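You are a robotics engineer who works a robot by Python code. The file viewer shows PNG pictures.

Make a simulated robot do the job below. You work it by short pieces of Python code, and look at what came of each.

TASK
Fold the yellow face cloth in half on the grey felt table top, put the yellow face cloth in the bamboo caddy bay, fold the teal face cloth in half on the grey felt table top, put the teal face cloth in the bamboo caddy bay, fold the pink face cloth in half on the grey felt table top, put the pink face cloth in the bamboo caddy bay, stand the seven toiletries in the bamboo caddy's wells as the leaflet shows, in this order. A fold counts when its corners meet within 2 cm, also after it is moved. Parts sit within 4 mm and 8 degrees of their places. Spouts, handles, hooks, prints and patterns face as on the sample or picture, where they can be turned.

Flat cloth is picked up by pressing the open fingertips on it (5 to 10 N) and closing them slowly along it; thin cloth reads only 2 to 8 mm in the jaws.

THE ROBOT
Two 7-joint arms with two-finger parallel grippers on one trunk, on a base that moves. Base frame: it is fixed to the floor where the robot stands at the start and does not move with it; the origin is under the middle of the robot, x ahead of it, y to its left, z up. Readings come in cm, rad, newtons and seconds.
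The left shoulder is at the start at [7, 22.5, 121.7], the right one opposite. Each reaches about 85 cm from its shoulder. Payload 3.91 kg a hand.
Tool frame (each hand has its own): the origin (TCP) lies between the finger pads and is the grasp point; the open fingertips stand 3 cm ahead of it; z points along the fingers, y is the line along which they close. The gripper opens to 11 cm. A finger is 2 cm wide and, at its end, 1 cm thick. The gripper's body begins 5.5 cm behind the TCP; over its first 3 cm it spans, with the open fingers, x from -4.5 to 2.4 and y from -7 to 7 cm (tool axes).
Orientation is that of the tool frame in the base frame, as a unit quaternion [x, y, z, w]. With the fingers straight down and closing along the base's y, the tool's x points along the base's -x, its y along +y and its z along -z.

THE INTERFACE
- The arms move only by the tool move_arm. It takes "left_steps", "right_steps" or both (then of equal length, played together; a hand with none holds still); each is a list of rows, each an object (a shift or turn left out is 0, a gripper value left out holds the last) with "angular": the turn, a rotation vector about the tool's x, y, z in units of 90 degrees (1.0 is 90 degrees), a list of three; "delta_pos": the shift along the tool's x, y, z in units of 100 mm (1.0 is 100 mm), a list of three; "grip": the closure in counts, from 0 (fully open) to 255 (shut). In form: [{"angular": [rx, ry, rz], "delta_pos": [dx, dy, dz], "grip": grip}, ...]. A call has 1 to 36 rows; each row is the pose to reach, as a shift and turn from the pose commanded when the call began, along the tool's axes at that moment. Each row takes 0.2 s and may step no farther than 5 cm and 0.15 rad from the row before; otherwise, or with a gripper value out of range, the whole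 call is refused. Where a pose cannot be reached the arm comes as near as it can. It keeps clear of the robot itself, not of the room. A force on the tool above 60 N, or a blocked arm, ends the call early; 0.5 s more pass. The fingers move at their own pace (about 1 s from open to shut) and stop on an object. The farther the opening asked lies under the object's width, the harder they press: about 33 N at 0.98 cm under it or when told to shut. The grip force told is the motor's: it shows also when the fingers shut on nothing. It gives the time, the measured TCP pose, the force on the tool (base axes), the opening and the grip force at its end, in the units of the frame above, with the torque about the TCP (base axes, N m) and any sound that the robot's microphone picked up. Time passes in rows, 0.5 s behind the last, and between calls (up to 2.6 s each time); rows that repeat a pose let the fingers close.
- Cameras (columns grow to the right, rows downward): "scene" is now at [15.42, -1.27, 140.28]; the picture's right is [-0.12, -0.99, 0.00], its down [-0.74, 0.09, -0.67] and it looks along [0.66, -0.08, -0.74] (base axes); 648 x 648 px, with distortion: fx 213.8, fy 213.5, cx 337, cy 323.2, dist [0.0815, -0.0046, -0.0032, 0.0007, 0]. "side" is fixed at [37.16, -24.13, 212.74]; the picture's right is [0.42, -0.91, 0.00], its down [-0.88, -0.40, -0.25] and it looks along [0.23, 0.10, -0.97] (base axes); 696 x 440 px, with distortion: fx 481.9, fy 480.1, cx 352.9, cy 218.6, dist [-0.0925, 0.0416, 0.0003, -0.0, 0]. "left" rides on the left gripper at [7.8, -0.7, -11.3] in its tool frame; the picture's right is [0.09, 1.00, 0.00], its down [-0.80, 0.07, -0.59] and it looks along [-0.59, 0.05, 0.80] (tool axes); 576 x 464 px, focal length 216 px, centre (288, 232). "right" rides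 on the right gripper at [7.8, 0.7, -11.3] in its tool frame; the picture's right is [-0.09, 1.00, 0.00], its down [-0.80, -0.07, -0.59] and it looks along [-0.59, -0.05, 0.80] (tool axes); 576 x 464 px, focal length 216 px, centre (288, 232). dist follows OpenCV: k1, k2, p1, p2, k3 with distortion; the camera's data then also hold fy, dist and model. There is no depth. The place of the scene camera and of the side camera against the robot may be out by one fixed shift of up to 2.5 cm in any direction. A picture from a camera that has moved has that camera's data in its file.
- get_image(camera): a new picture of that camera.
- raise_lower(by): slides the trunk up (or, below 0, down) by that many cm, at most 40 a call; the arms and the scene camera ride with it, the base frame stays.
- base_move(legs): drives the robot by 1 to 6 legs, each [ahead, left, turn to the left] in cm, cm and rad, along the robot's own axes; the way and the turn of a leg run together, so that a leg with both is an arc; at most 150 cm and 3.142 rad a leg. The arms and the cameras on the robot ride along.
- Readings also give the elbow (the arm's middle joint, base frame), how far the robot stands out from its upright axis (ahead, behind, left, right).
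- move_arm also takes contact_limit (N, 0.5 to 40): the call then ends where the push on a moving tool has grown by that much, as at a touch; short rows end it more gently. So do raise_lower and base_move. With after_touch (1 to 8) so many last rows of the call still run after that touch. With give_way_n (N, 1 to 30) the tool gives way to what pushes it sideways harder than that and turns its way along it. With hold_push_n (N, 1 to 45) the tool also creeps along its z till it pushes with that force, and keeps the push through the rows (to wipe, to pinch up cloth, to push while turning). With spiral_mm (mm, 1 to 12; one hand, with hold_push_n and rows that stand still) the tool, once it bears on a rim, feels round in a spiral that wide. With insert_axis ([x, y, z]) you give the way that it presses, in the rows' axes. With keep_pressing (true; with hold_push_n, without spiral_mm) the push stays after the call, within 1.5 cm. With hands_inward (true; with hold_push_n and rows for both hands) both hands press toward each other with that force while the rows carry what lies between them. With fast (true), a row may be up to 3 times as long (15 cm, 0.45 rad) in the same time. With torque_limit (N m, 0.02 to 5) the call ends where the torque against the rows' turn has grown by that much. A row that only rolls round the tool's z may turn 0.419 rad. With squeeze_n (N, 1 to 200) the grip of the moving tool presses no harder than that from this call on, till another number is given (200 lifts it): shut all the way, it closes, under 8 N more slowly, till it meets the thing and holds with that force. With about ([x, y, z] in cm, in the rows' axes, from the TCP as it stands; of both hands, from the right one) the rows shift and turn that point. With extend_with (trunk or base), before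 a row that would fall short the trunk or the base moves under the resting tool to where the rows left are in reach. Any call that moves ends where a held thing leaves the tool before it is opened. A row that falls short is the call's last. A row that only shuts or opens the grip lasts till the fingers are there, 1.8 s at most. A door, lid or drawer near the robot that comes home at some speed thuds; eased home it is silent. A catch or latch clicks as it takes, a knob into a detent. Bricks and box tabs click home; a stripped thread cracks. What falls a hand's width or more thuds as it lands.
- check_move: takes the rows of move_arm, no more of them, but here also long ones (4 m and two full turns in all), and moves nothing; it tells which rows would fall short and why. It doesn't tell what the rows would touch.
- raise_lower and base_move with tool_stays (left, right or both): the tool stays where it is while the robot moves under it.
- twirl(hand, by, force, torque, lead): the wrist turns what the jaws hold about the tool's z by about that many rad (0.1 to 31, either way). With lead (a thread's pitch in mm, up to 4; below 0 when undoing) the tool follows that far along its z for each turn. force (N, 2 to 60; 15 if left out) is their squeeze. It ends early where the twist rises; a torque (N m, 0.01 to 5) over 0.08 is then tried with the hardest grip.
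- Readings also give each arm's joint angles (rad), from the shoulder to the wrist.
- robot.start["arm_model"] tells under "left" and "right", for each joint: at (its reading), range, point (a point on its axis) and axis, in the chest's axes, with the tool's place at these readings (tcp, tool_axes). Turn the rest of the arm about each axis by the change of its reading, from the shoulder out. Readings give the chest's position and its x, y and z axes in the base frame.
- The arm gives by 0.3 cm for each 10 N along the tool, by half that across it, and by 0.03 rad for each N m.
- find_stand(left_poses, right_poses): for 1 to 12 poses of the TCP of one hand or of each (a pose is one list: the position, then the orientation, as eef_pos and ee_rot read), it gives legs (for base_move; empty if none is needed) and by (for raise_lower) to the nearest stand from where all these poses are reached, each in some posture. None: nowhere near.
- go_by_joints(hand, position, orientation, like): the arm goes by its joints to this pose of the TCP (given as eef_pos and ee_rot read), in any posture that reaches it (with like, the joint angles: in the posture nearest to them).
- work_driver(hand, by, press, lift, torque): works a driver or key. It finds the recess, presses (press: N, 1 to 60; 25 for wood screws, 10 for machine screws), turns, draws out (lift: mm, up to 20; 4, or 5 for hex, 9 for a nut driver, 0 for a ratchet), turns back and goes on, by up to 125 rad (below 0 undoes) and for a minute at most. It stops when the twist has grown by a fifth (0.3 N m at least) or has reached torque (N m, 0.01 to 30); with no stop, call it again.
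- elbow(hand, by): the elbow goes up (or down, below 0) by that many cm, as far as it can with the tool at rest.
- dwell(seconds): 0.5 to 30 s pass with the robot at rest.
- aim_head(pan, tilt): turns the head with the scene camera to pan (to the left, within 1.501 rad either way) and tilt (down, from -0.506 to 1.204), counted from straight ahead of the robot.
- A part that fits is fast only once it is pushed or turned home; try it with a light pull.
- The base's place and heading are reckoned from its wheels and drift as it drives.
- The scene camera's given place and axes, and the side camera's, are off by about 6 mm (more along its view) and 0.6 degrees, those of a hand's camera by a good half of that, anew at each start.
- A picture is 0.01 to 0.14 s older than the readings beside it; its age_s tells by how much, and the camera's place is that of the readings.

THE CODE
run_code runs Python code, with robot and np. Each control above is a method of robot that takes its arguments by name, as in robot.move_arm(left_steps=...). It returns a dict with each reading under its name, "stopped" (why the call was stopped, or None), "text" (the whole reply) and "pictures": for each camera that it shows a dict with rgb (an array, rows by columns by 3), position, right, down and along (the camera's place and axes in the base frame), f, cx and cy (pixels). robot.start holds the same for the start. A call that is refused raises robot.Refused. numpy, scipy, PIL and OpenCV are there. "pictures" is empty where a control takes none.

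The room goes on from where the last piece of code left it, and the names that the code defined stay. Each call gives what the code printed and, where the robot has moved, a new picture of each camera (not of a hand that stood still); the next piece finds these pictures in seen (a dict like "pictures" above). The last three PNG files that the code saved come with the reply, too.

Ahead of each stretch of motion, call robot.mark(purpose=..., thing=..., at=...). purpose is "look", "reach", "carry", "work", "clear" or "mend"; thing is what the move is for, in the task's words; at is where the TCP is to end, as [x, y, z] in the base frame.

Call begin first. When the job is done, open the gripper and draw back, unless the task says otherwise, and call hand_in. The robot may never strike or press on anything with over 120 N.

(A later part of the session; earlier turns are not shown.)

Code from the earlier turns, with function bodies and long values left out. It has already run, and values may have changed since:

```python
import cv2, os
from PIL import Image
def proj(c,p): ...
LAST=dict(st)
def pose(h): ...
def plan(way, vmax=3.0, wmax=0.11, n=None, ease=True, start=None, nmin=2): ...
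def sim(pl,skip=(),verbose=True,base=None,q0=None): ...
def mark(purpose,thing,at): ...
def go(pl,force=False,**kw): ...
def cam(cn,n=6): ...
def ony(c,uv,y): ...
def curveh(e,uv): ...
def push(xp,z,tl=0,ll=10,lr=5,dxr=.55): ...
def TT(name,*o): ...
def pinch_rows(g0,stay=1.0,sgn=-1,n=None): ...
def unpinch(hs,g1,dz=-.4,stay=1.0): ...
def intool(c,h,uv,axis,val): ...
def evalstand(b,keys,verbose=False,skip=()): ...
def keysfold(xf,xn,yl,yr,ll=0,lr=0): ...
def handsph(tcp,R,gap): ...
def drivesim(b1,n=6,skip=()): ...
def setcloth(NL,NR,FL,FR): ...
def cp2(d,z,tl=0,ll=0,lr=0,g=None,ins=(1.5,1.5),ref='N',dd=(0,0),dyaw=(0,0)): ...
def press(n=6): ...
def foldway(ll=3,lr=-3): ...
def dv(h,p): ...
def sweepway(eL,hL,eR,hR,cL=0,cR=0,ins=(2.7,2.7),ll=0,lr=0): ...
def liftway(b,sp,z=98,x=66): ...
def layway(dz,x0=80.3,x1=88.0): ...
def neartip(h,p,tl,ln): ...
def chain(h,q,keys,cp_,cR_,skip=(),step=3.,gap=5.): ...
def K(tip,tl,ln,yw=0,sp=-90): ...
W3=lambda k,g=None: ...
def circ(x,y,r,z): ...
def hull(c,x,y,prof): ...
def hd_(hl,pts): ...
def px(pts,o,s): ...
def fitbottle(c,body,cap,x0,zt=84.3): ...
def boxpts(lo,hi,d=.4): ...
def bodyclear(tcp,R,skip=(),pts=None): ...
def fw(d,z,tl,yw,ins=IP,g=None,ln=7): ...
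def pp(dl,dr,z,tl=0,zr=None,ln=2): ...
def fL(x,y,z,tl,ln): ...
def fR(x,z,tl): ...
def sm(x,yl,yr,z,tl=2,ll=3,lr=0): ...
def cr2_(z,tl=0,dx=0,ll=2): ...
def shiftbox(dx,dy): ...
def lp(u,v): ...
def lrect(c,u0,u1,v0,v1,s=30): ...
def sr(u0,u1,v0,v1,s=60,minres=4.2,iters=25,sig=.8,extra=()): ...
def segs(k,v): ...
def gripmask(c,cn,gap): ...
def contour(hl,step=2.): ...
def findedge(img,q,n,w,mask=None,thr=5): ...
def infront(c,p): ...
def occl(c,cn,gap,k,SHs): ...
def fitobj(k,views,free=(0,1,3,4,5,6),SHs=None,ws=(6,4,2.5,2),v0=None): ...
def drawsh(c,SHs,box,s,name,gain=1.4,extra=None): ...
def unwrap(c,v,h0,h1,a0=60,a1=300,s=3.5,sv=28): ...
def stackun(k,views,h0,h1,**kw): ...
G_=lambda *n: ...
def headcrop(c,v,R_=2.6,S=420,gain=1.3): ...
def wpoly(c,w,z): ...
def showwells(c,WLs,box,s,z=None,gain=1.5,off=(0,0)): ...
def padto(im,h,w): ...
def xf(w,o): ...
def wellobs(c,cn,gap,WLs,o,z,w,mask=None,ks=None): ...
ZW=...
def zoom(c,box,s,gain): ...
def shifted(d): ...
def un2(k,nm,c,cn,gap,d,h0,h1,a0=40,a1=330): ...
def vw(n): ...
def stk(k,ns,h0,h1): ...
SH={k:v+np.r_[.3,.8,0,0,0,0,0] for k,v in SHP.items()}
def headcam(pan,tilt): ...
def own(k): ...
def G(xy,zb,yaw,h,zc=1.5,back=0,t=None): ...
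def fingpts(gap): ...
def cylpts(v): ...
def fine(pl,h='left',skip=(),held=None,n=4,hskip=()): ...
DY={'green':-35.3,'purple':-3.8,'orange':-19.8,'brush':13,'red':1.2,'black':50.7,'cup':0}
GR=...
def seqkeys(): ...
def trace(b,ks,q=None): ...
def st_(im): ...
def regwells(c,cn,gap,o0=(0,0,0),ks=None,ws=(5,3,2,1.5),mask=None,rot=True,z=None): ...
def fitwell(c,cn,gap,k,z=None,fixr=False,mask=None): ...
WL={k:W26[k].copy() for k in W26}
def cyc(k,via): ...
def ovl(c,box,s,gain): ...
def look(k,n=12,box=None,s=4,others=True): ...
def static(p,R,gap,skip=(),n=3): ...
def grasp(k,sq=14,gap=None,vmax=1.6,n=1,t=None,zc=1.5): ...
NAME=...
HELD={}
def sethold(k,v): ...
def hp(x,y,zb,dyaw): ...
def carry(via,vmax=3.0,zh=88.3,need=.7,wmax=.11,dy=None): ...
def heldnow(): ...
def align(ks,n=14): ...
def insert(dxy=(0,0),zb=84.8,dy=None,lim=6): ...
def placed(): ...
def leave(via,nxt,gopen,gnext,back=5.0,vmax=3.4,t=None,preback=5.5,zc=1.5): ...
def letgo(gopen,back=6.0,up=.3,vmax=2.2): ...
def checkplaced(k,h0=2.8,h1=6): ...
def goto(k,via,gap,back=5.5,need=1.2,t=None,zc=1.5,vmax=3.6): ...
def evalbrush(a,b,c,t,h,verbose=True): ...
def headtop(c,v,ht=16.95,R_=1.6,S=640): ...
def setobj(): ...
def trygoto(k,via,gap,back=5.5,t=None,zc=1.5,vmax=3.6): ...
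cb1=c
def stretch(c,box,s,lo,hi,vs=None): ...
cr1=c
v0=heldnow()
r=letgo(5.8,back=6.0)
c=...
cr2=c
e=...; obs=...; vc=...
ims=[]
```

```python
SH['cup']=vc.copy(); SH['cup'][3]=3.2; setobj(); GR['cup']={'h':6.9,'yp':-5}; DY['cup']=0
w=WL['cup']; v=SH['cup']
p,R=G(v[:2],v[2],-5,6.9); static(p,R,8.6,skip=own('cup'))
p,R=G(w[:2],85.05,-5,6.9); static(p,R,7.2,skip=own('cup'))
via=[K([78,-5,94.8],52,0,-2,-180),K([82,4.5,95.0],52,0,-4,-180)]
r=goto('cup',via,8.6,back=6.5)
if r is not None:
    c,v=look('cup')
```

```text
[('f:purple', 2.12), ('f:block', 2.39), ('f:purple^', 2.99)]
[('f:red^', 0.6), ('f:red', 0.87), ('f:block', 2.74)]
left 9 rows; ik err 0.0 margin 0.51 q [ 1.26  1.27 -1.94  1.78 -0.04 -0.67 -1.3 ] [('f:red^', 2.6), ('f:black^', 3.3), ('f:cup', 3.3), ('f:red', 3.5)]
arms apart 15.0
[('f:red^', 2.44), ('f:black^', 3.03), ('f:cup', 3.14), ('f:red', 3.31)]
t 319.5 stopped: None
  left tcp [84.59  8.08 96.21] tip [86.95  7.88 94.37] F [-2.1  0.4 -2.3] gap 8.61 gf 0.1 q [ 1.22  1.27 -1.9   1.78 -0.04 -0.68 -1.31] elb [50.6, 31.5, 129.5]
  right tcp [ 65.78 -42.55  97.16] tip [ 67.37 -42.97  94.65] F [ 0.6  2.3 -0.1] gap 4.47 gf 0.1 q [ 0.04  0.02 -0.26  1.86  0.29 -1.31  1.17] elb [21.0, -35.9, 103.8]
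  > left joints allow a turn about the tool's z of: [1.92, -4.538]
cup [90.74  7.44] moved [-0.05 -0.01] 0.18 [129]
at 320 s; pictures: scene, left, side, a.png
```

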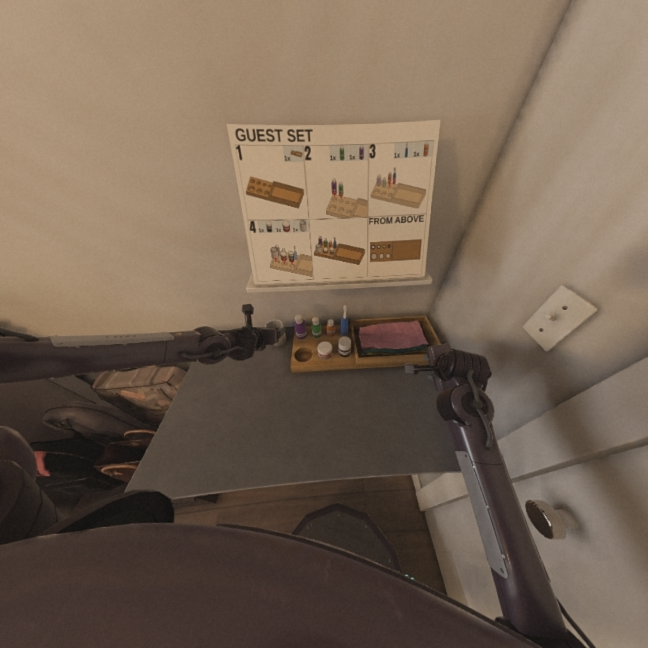

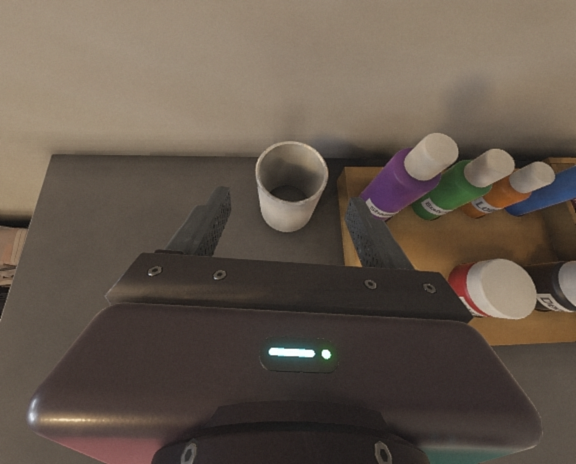

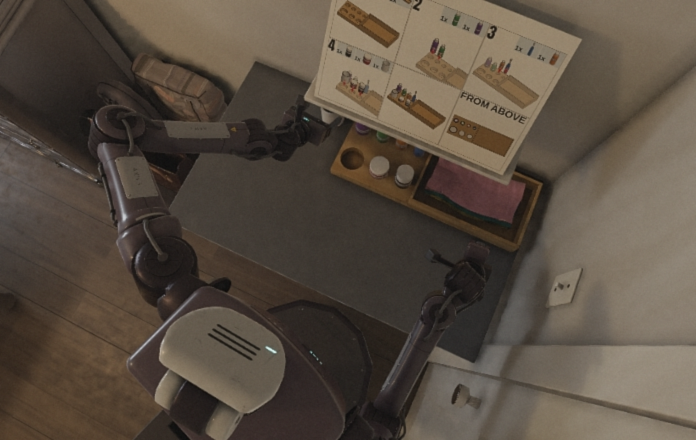

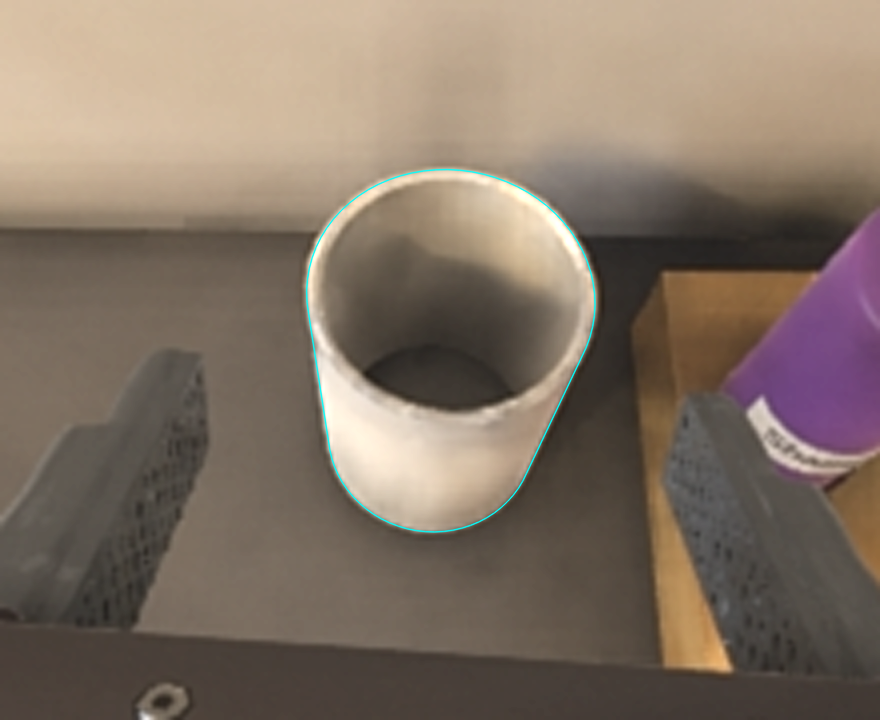

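```python
SH['cup'][:2]=v[:2]; setobj()
r=grasp('cup',sq=13)
if r is not None:
    c,vh=look('cup',box=(200,110,380,270),s=5.5)
```

```text
left 7 rows; ik err 0.0 margin 0.67 q [ 1.18  1.08 -1.89  1.49 -0.03 -0.57 -1.26] [('f:purple', 2.3), ('f:block', 2.7), ('f:purple^', 3.5), ('purple', 4.7)]
arms apart 33.0
[('f:cup', 1.1), ('f:purple', 2.09), ('f:block', 2.38), ('f:purple^', 2.99)]
t 323.3 stopped: None
  left tcp [89.51  7.58 92.1 ] tip [91.87  7.38 90.26] F [-3.2  2.1  0.5] gap 6.34 gf 11.9 q [ 1.19  1.08 -1.92  1.49 -0.01 -0.57 -1.26] elb [54.1, 27.7, 127.3]
  right tcp [ 65.77 -42.55  97.16] tip [ 67.36 -42.97  94.65] F [ 0.5  2.3 -0.2] gap 4.47 gf 0.2 q [ 0.04  0.02 -0.26  1.86  0.29 -1.3   1.17] elb [20.9, -35.9, 103.9]
  > left joints allow a turn about the tool's z of: [2.094, -6.283]
cup [90.75  7.49] moved [0.   0.05] 0.18 [72]
at 323 s; pictures: scene, left, side, a.png
```

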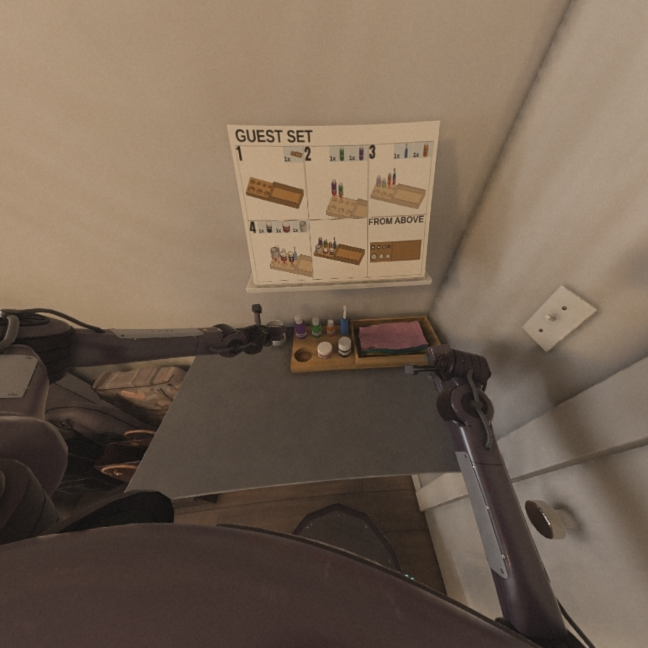

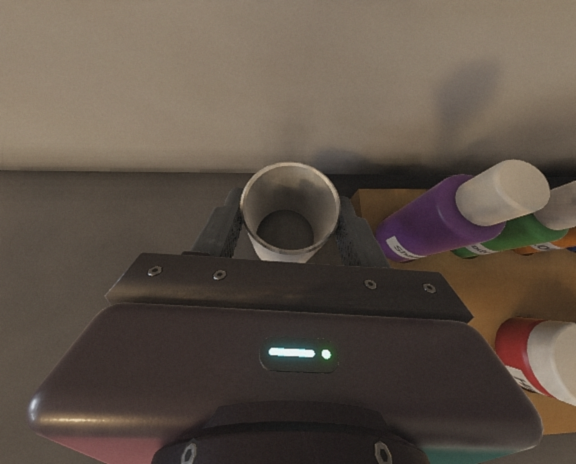

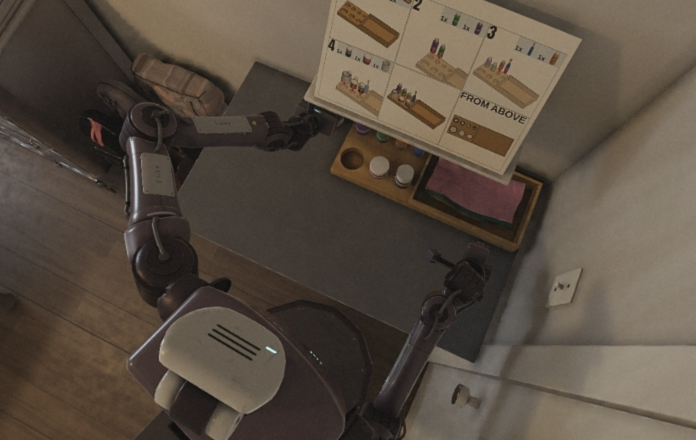

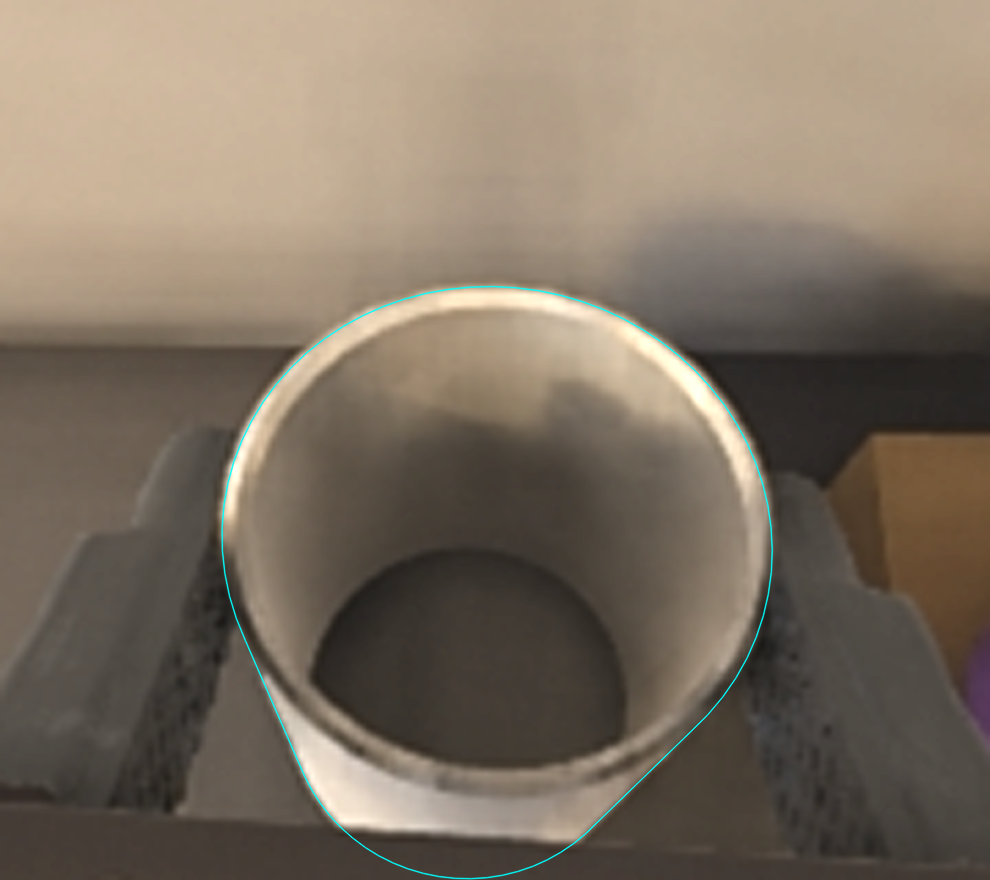

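```python
sethold('cup',vh)
pl,m=carry([(90.0,7.45,86.6,0),(86,6.6,89.0,0),(81.5,1.8,89.2,0)],vmax=2.8)
print([ (p+R@HELD['B']).round(1).tolist() for p,R,g in pl['left'][2]])
if m>.65:
    mark('carry',NAME['cup'],pl['left'][2][-1][0]); r=go(pl)
    if r is not None: d=align([])
```

```text
left 9 rows; ik err 0.0 margin 0.59 q [ 1.2   1.05 -1.88  1.9  -0.11 -1.01 -1.19] [('f:red^', 2.9), ('f:purple', 3.4), ('brkL', 3.6), ('f:red', 4.0)]
arms apart 23.4
[('h:block', 0.8), ('h:red^', 2.32), ('h:red', 2.32), ('f:red^', 2.64), ('f:purple', 3.11)]
[[90.5, 7.5, 85.3], [89.7, 7.4, 87.0], [87.3, 7.0, 88.6], [85.0, 6.0, 89.1], [82.9, 4.0, 89.2], [81.4, 1.6, 89.2], [80.6, -0.8, 88.9], [80.3, -2.6, 88.5], [80.2, -3.5, 88.3]]
t 325.5 stopped: None
  left tcp [79.03 -3.5  96.14] tip [81.39 -3.7  94.29] F [-3.4  1.2 -1.5] gap 6.34 gf 12.5 q [ 1.2   1.05 -1.89  1.91 -0.11 -1.01 -1.18] elb [54.7, 27.0, 127.1]
  right tcp [ 65.77 -42.55  97.17] tip [ 67.36 -42.97  94.66] F [0.7 1.8 0.1] gap 4.47 gf 0.0 q [ 0.04  0.03 -0.26  1.86  0.29 -1.31  1.17] elb [21.0, -36.0, 103.7]
  > left joints allow a turn about the tool's z of: [2.443, -6.283]
held told [80.25 -3.59 88.34] seen [80.29 -3.61] 0.18
lean deg [0.1  0.05] yaw 0.1
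to go [-0.07  0.12]
at 326 s; pictures: scene, left, side, a.png
```

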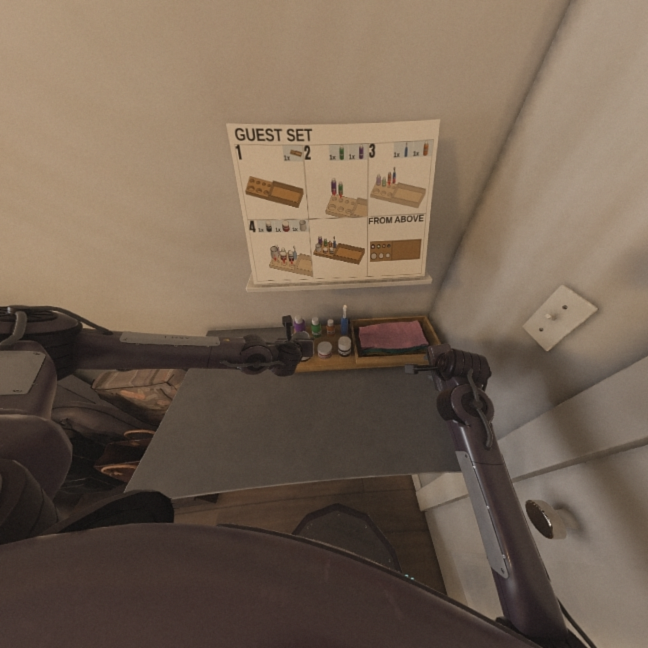

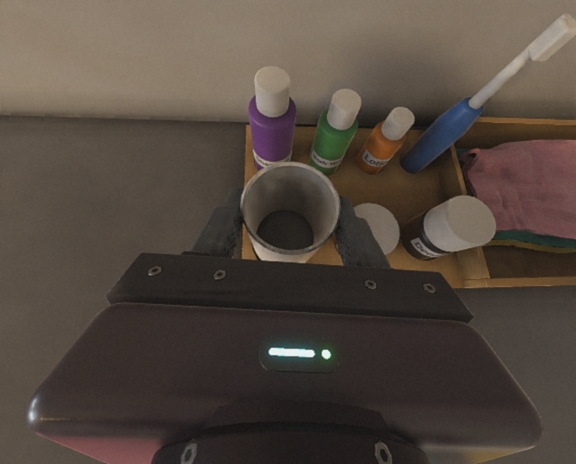

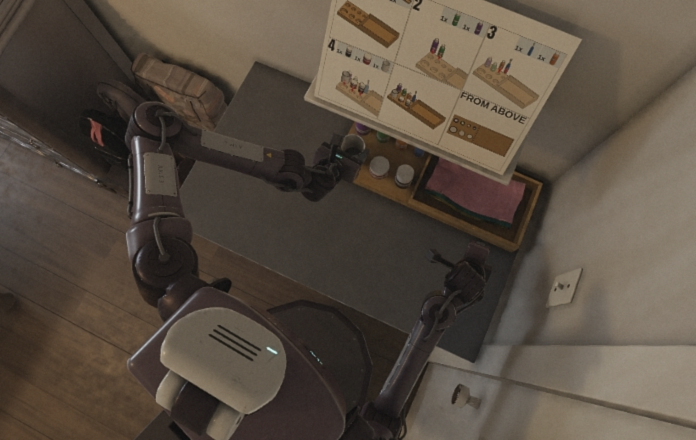

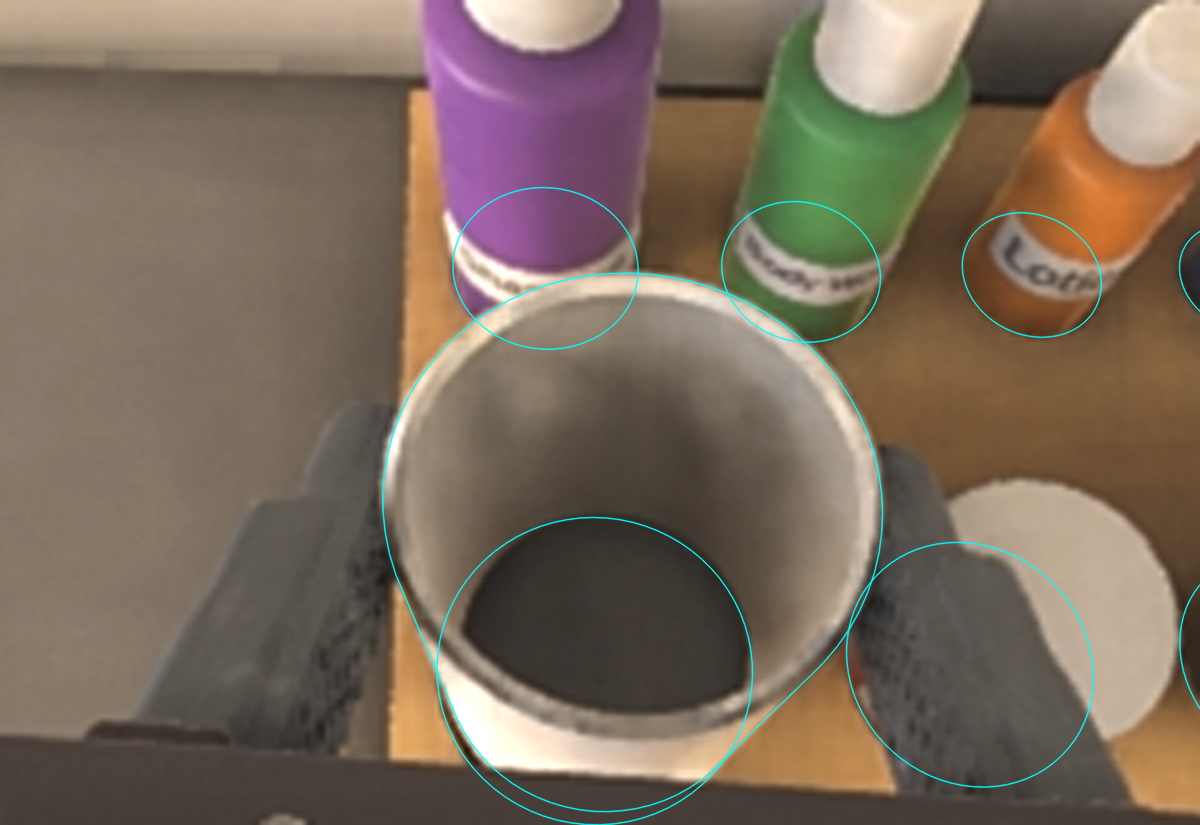

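```python
r=insert(dxy=np.array([-.03,-.04]),zb=84.9)
c=cam('left',8); v0=heldnow()
drawsh(c,{'cup':v0},(170,110,410,270),5,'a.png',1.7,[wpoly(c,x_,ZW)[:,0,:] for x_ in WL.values() if infront(c,[x_[0],x_[1],ZW])]);
```

```text
[('f:red^', 0.89), ('f:red', 1.19), ('f:block', 2.57), ('f:table', 5.67)]
t 328.1 stopped: None
  left tcp [78.91 -3.42 92.89] tip [81.27 -3.62 91.05] F [-3.5  0.6  1.5] gap 6.34 gf 12.1 q [ 1.18  0.99 -1.96  1.82  0.03 -0.99 -1.23] elb [55.4, 25.8, 126.0]
  right tcp [ 65.69 -42.58  97.17] tip [ 67.28 -43.    94.66] F [0.8 1.9 0.3] gap 4.47 gf 0.0 q [ 0.04  0.03 -0.26  1.86  0.29 -1.31  1.17] elb [21.0, -35.9, 103.7]
  > left joints allow a turn about the tool's z of: [2.443, -6.283]
bottom [80.15 -3.49 85.09]
at 328 s; pictures: scene, left, side, a.png
```

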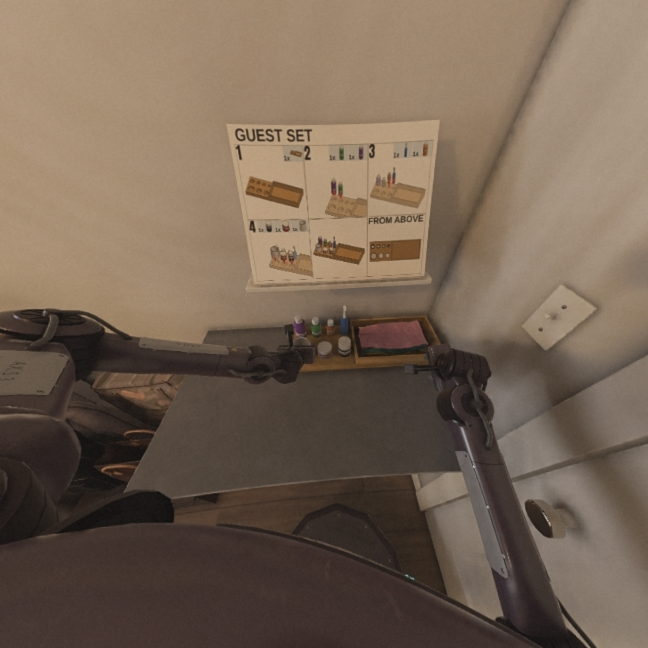

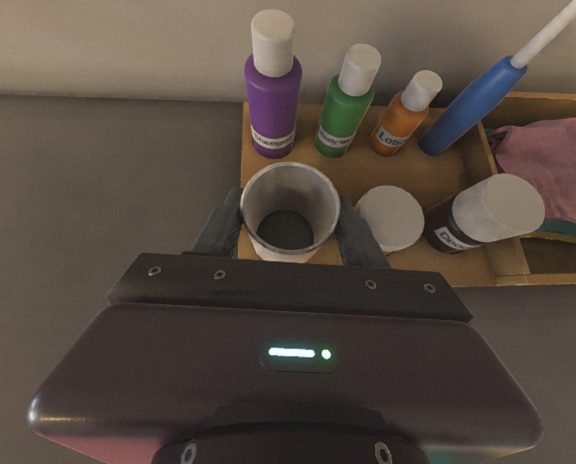

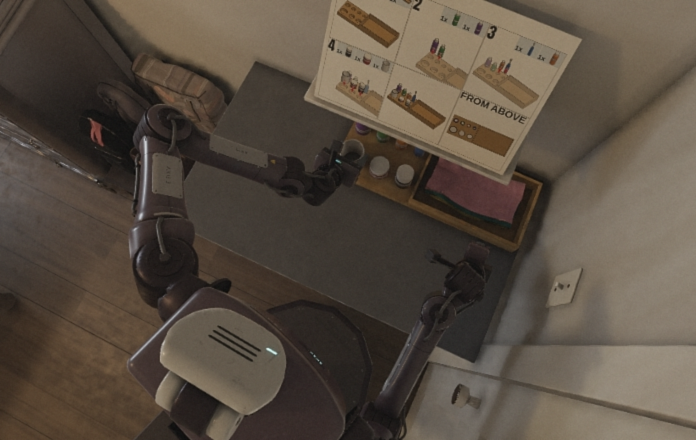

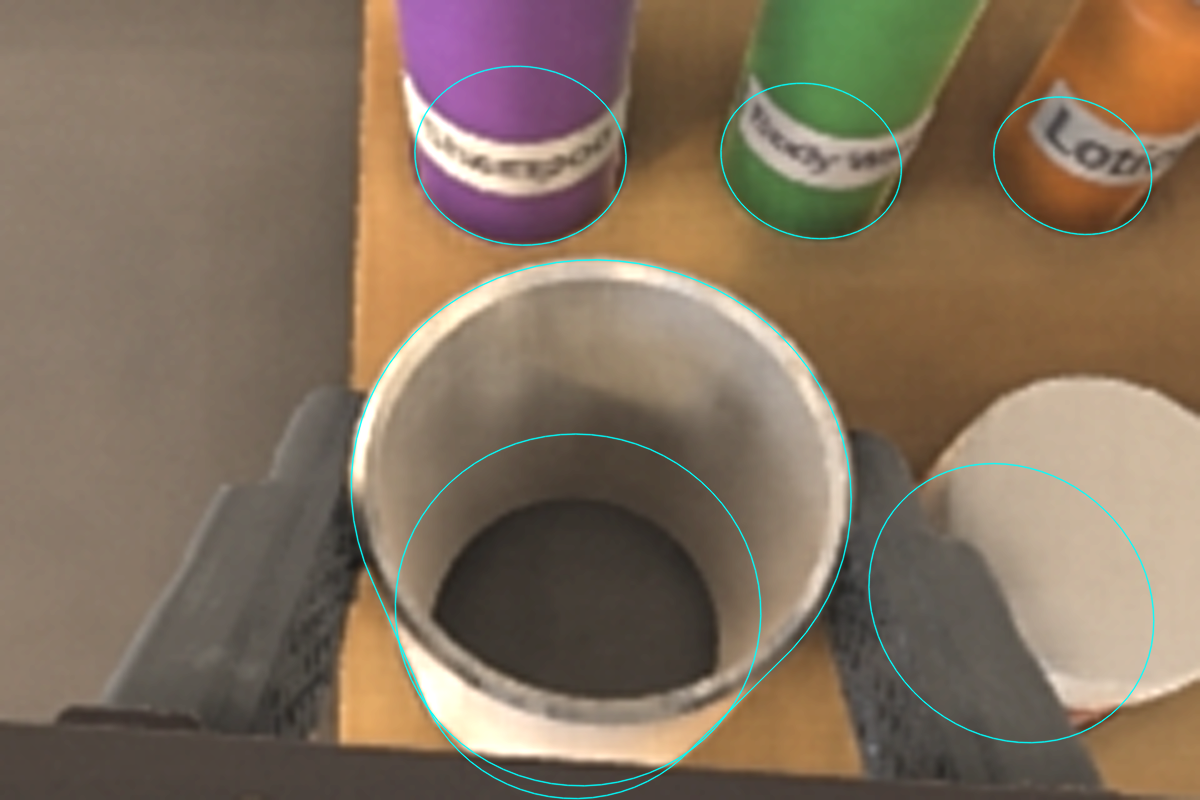

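```python
placed()
p,R=pose('left'); g0=LAST['left_finger_gap']; LAST['left_finger_gap']=7.15
pl=plan({'left':[(p-R[:,2]*5.5+[0,0,.3],R,7.15),(p-R[:,2]*15+[0,0,1.0],R,10.5)]},vmax=2.8); pl['left'][2].insert(0,(p,R,7.15))
sim(pl,skip=own('cup')); m=fine(pl,skip=own('cup')); LAST['left_finger_gap']=g0
print([(x[0].round(1).tolist(),round(x[2],1)) for x in pl['left'][2]])
if m>.3:
    mark('clear',NAME['cup'],pl['left'][2][-1][0]); r=go(pl)
    if r is not None:
        c=cam('left',16)
        drawsh(c,SH,(190,60,440,230),5,'a.png',1.7,[wpoly(c,x_,ZW)[:,0,:] for x_ in WL.values()])
        drawsh(c,{},(190,40,576,260),3.5,'b.png',1.7)
```

```text
left 9 rows; ik err 0.0 margin 0.13 q [ 1.29  1.28 -2.03  2.39  0.06 -1.27 -1.35] [('f:red^', 0.7), ('f:red', 1.1), ('f:block', 2.9), ('f:purple', 6.1)]
arms apart 21.2
[('f:red^', 0.64), ('f:red', 0.87), ('f:block', 2.75), ('b:cup', 3.8)]
[([78.9, -3.4, 92.9], 7.2), ([78.2, -3.4, 93.5], np.float64(7.2)), ([76.7, -3.2, 94.7], np.float64(7.2)), ([74.8, -3.1, 96.4], np.float64(7.2)), ([72.8, -2.9, 98.1], np.float64(7.9)), ([70.9, -2.7, 99.8], np.float64(8.8)), ([68.9, -2.6, 101.5], np.float64(9.7)), ([67.7, -2.5, 102.6], np.float64(10.2)), ([67.1, -2.4, 103.1], np.float64(10.5))]
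t 331.9 stopped: None
  left tcp [ 67.18  -2.39 102.85] tip [ 69.53  -2.59 101.  ] F [-3.2  1.1 -0.7] gap 10.48 gf 0.1 q [ 1.32  1.27 -2.09  2.38  0.14 -1.27 -1.4 ] elb [50.8, 31.5, 130.0]
  right tcp [ 65.78 -42.56  97.15] tip [ 67.37 -42.98  94.64] F [0.7 2.1 0.5] gap 4.47 gf 0.2 q [ 0.04  0.03 -0.26  1.86  0.29 -1.31  1.17] elb [21.0, -35.9, 103.7]
  > left joints allow a turn about the tool's z of: [3.316, -6.283]
at 332 s; pictures: scene, left, side, a.png, b.png
```

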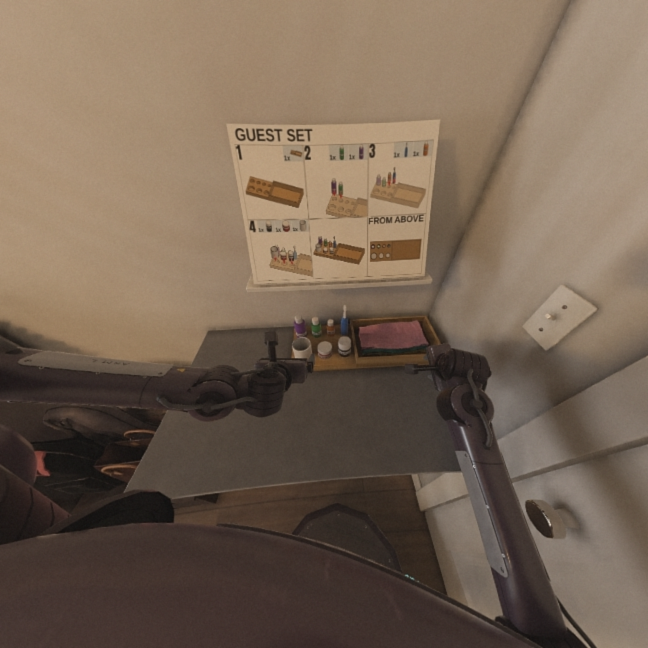

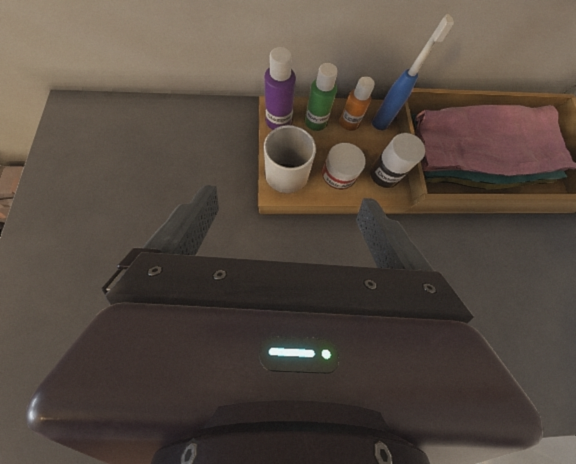

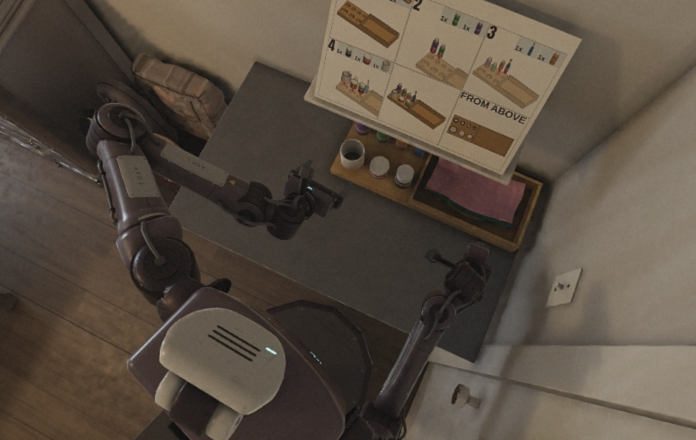

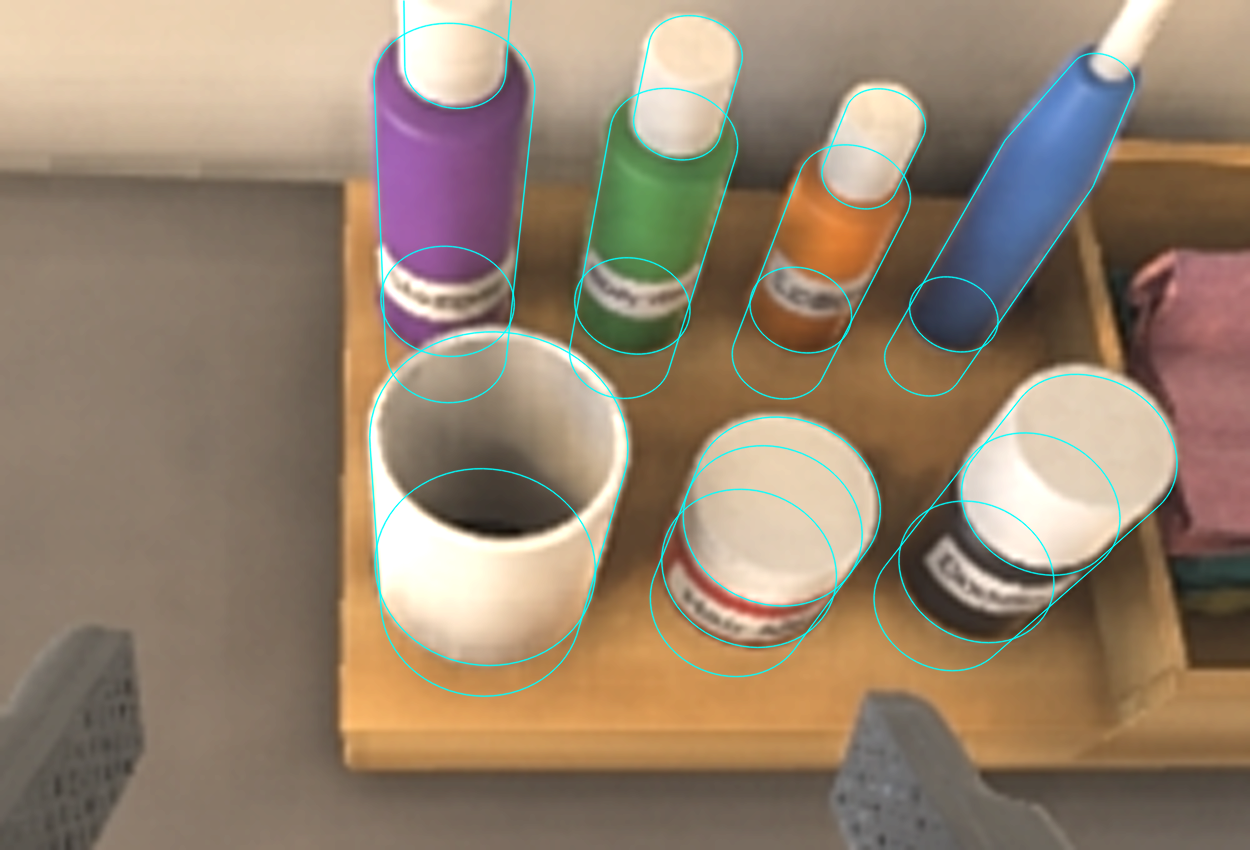

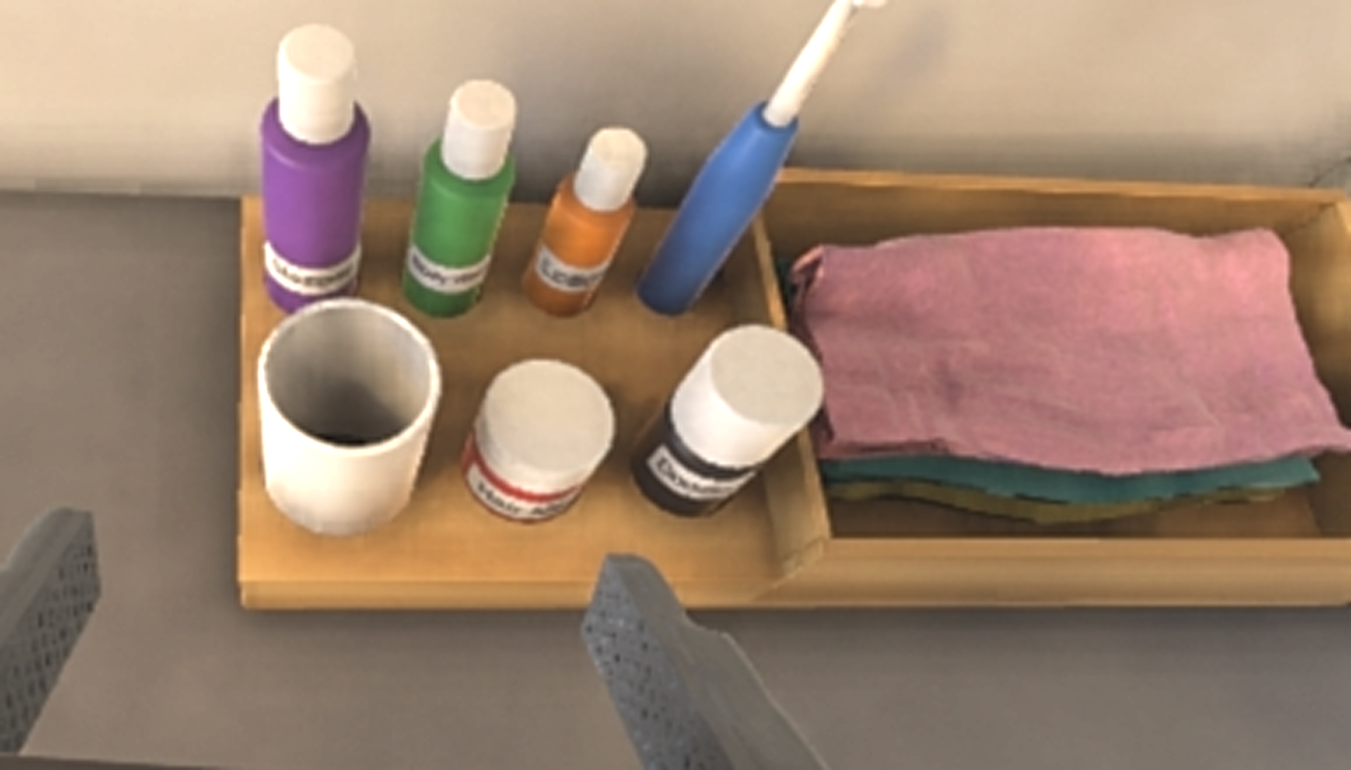

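```python
cr=cam('right',16); cs=cam('scene',20); cd=cam('side',20)
Image.fromarray(np.clip(cv2.resize(cr['rgb'].astype(np.float32),None,fx=2.2,fy=2.2,interpolation=cv2.INTER_CUBIC)*1.5,0,255).astype(np.uint8)).save('a.png')
a_=drawsh(cs,{},(305,210,435,275),9,None,1.4); b_=drawsh(cs,{},(280,298,450,378),7,None,1.6)
W_=max(a_.shape[1],b_.shape[1]); Image.fromarray(np.vstack([padto(a_,a_.shape[0],W_),padto(b_,b_.shape[0],W_)])).save('b.png')
drawsh(cd,{},(325,70,550,255),5.5,'c.png',1.7);
print(LAST['left_finger_gap'],LAST['right_finger_gap'])
```

```text
10.48 4.47
at 332 s; pictures: a.png, b.png, c.png
```

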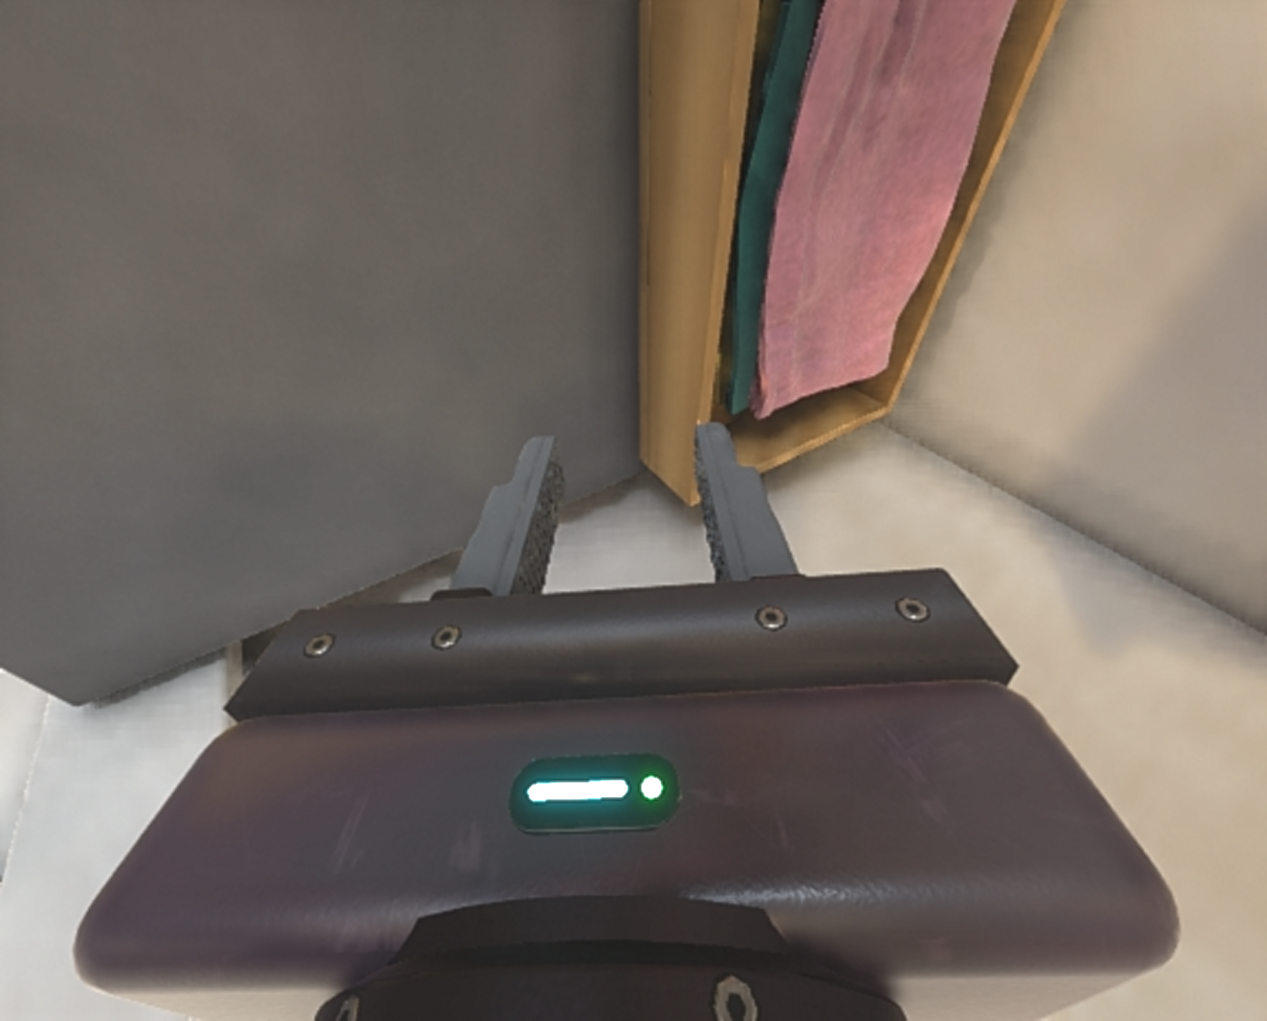

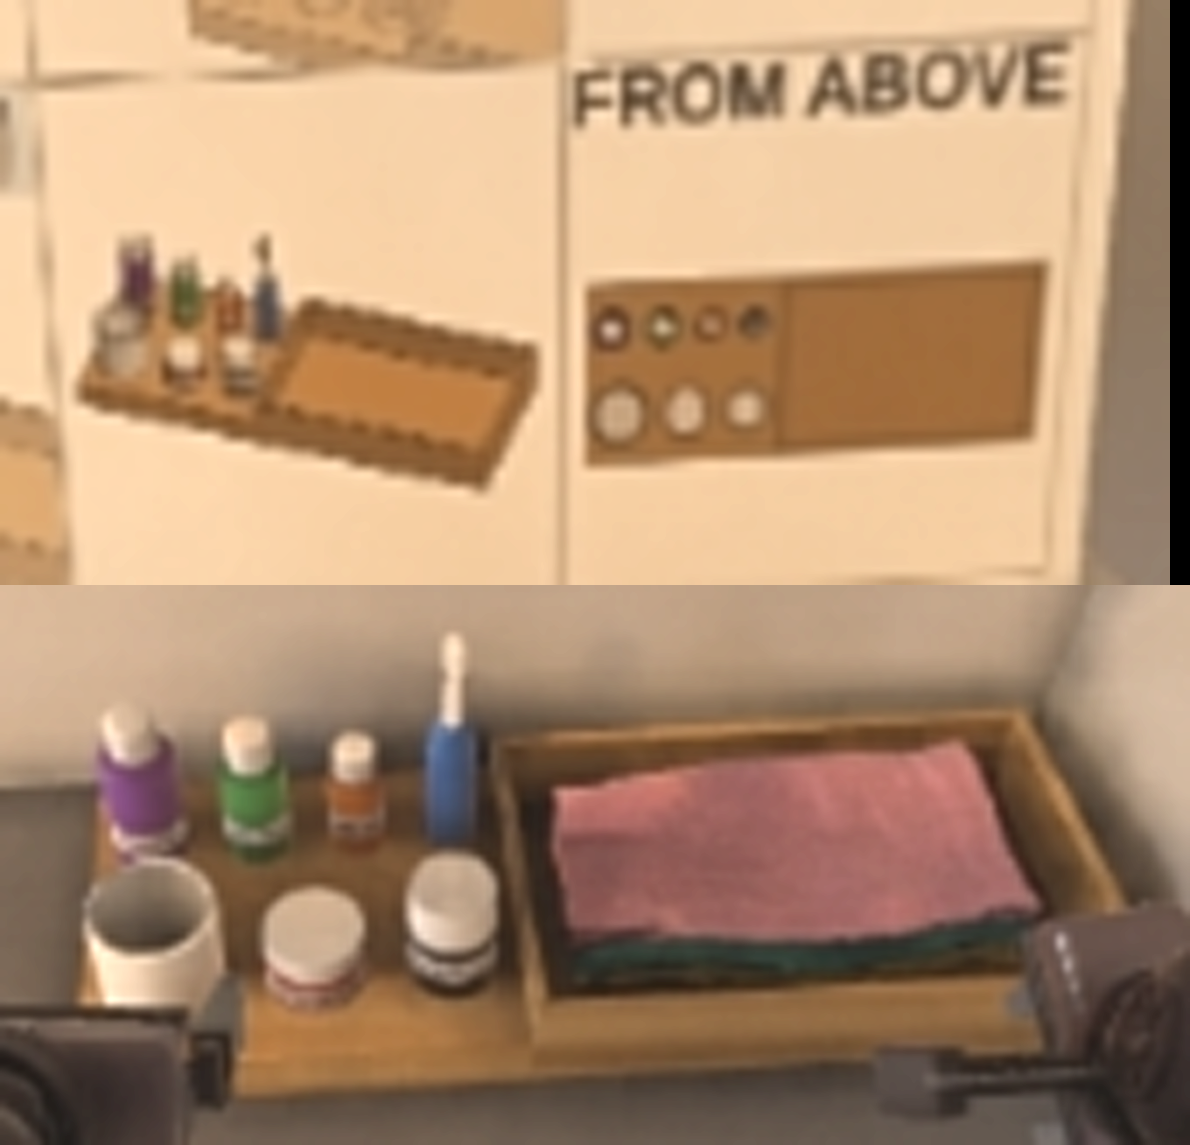

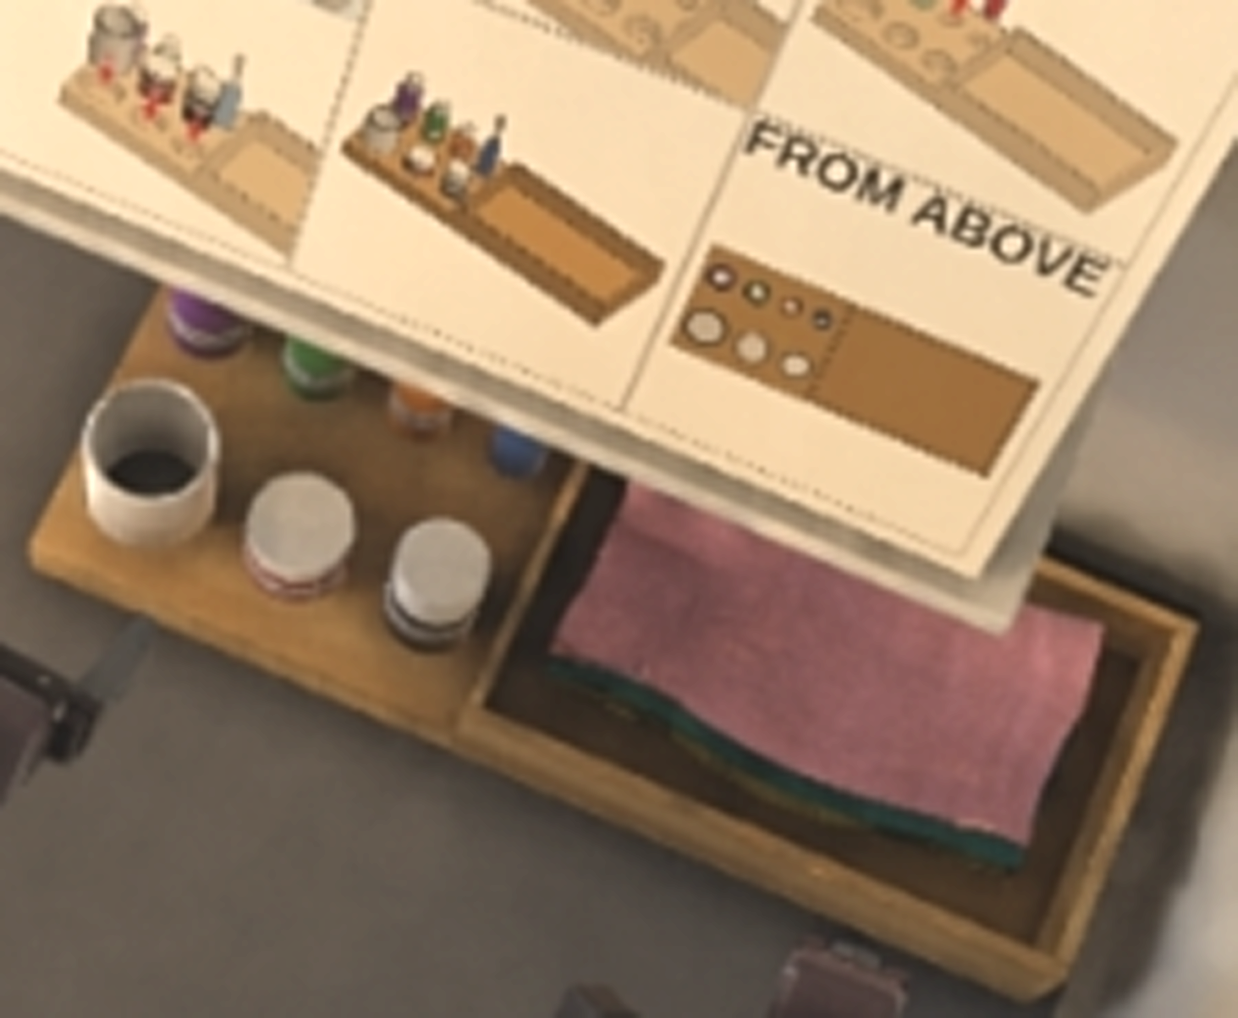

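Request:
hand_in()

```text
Handed in.
```

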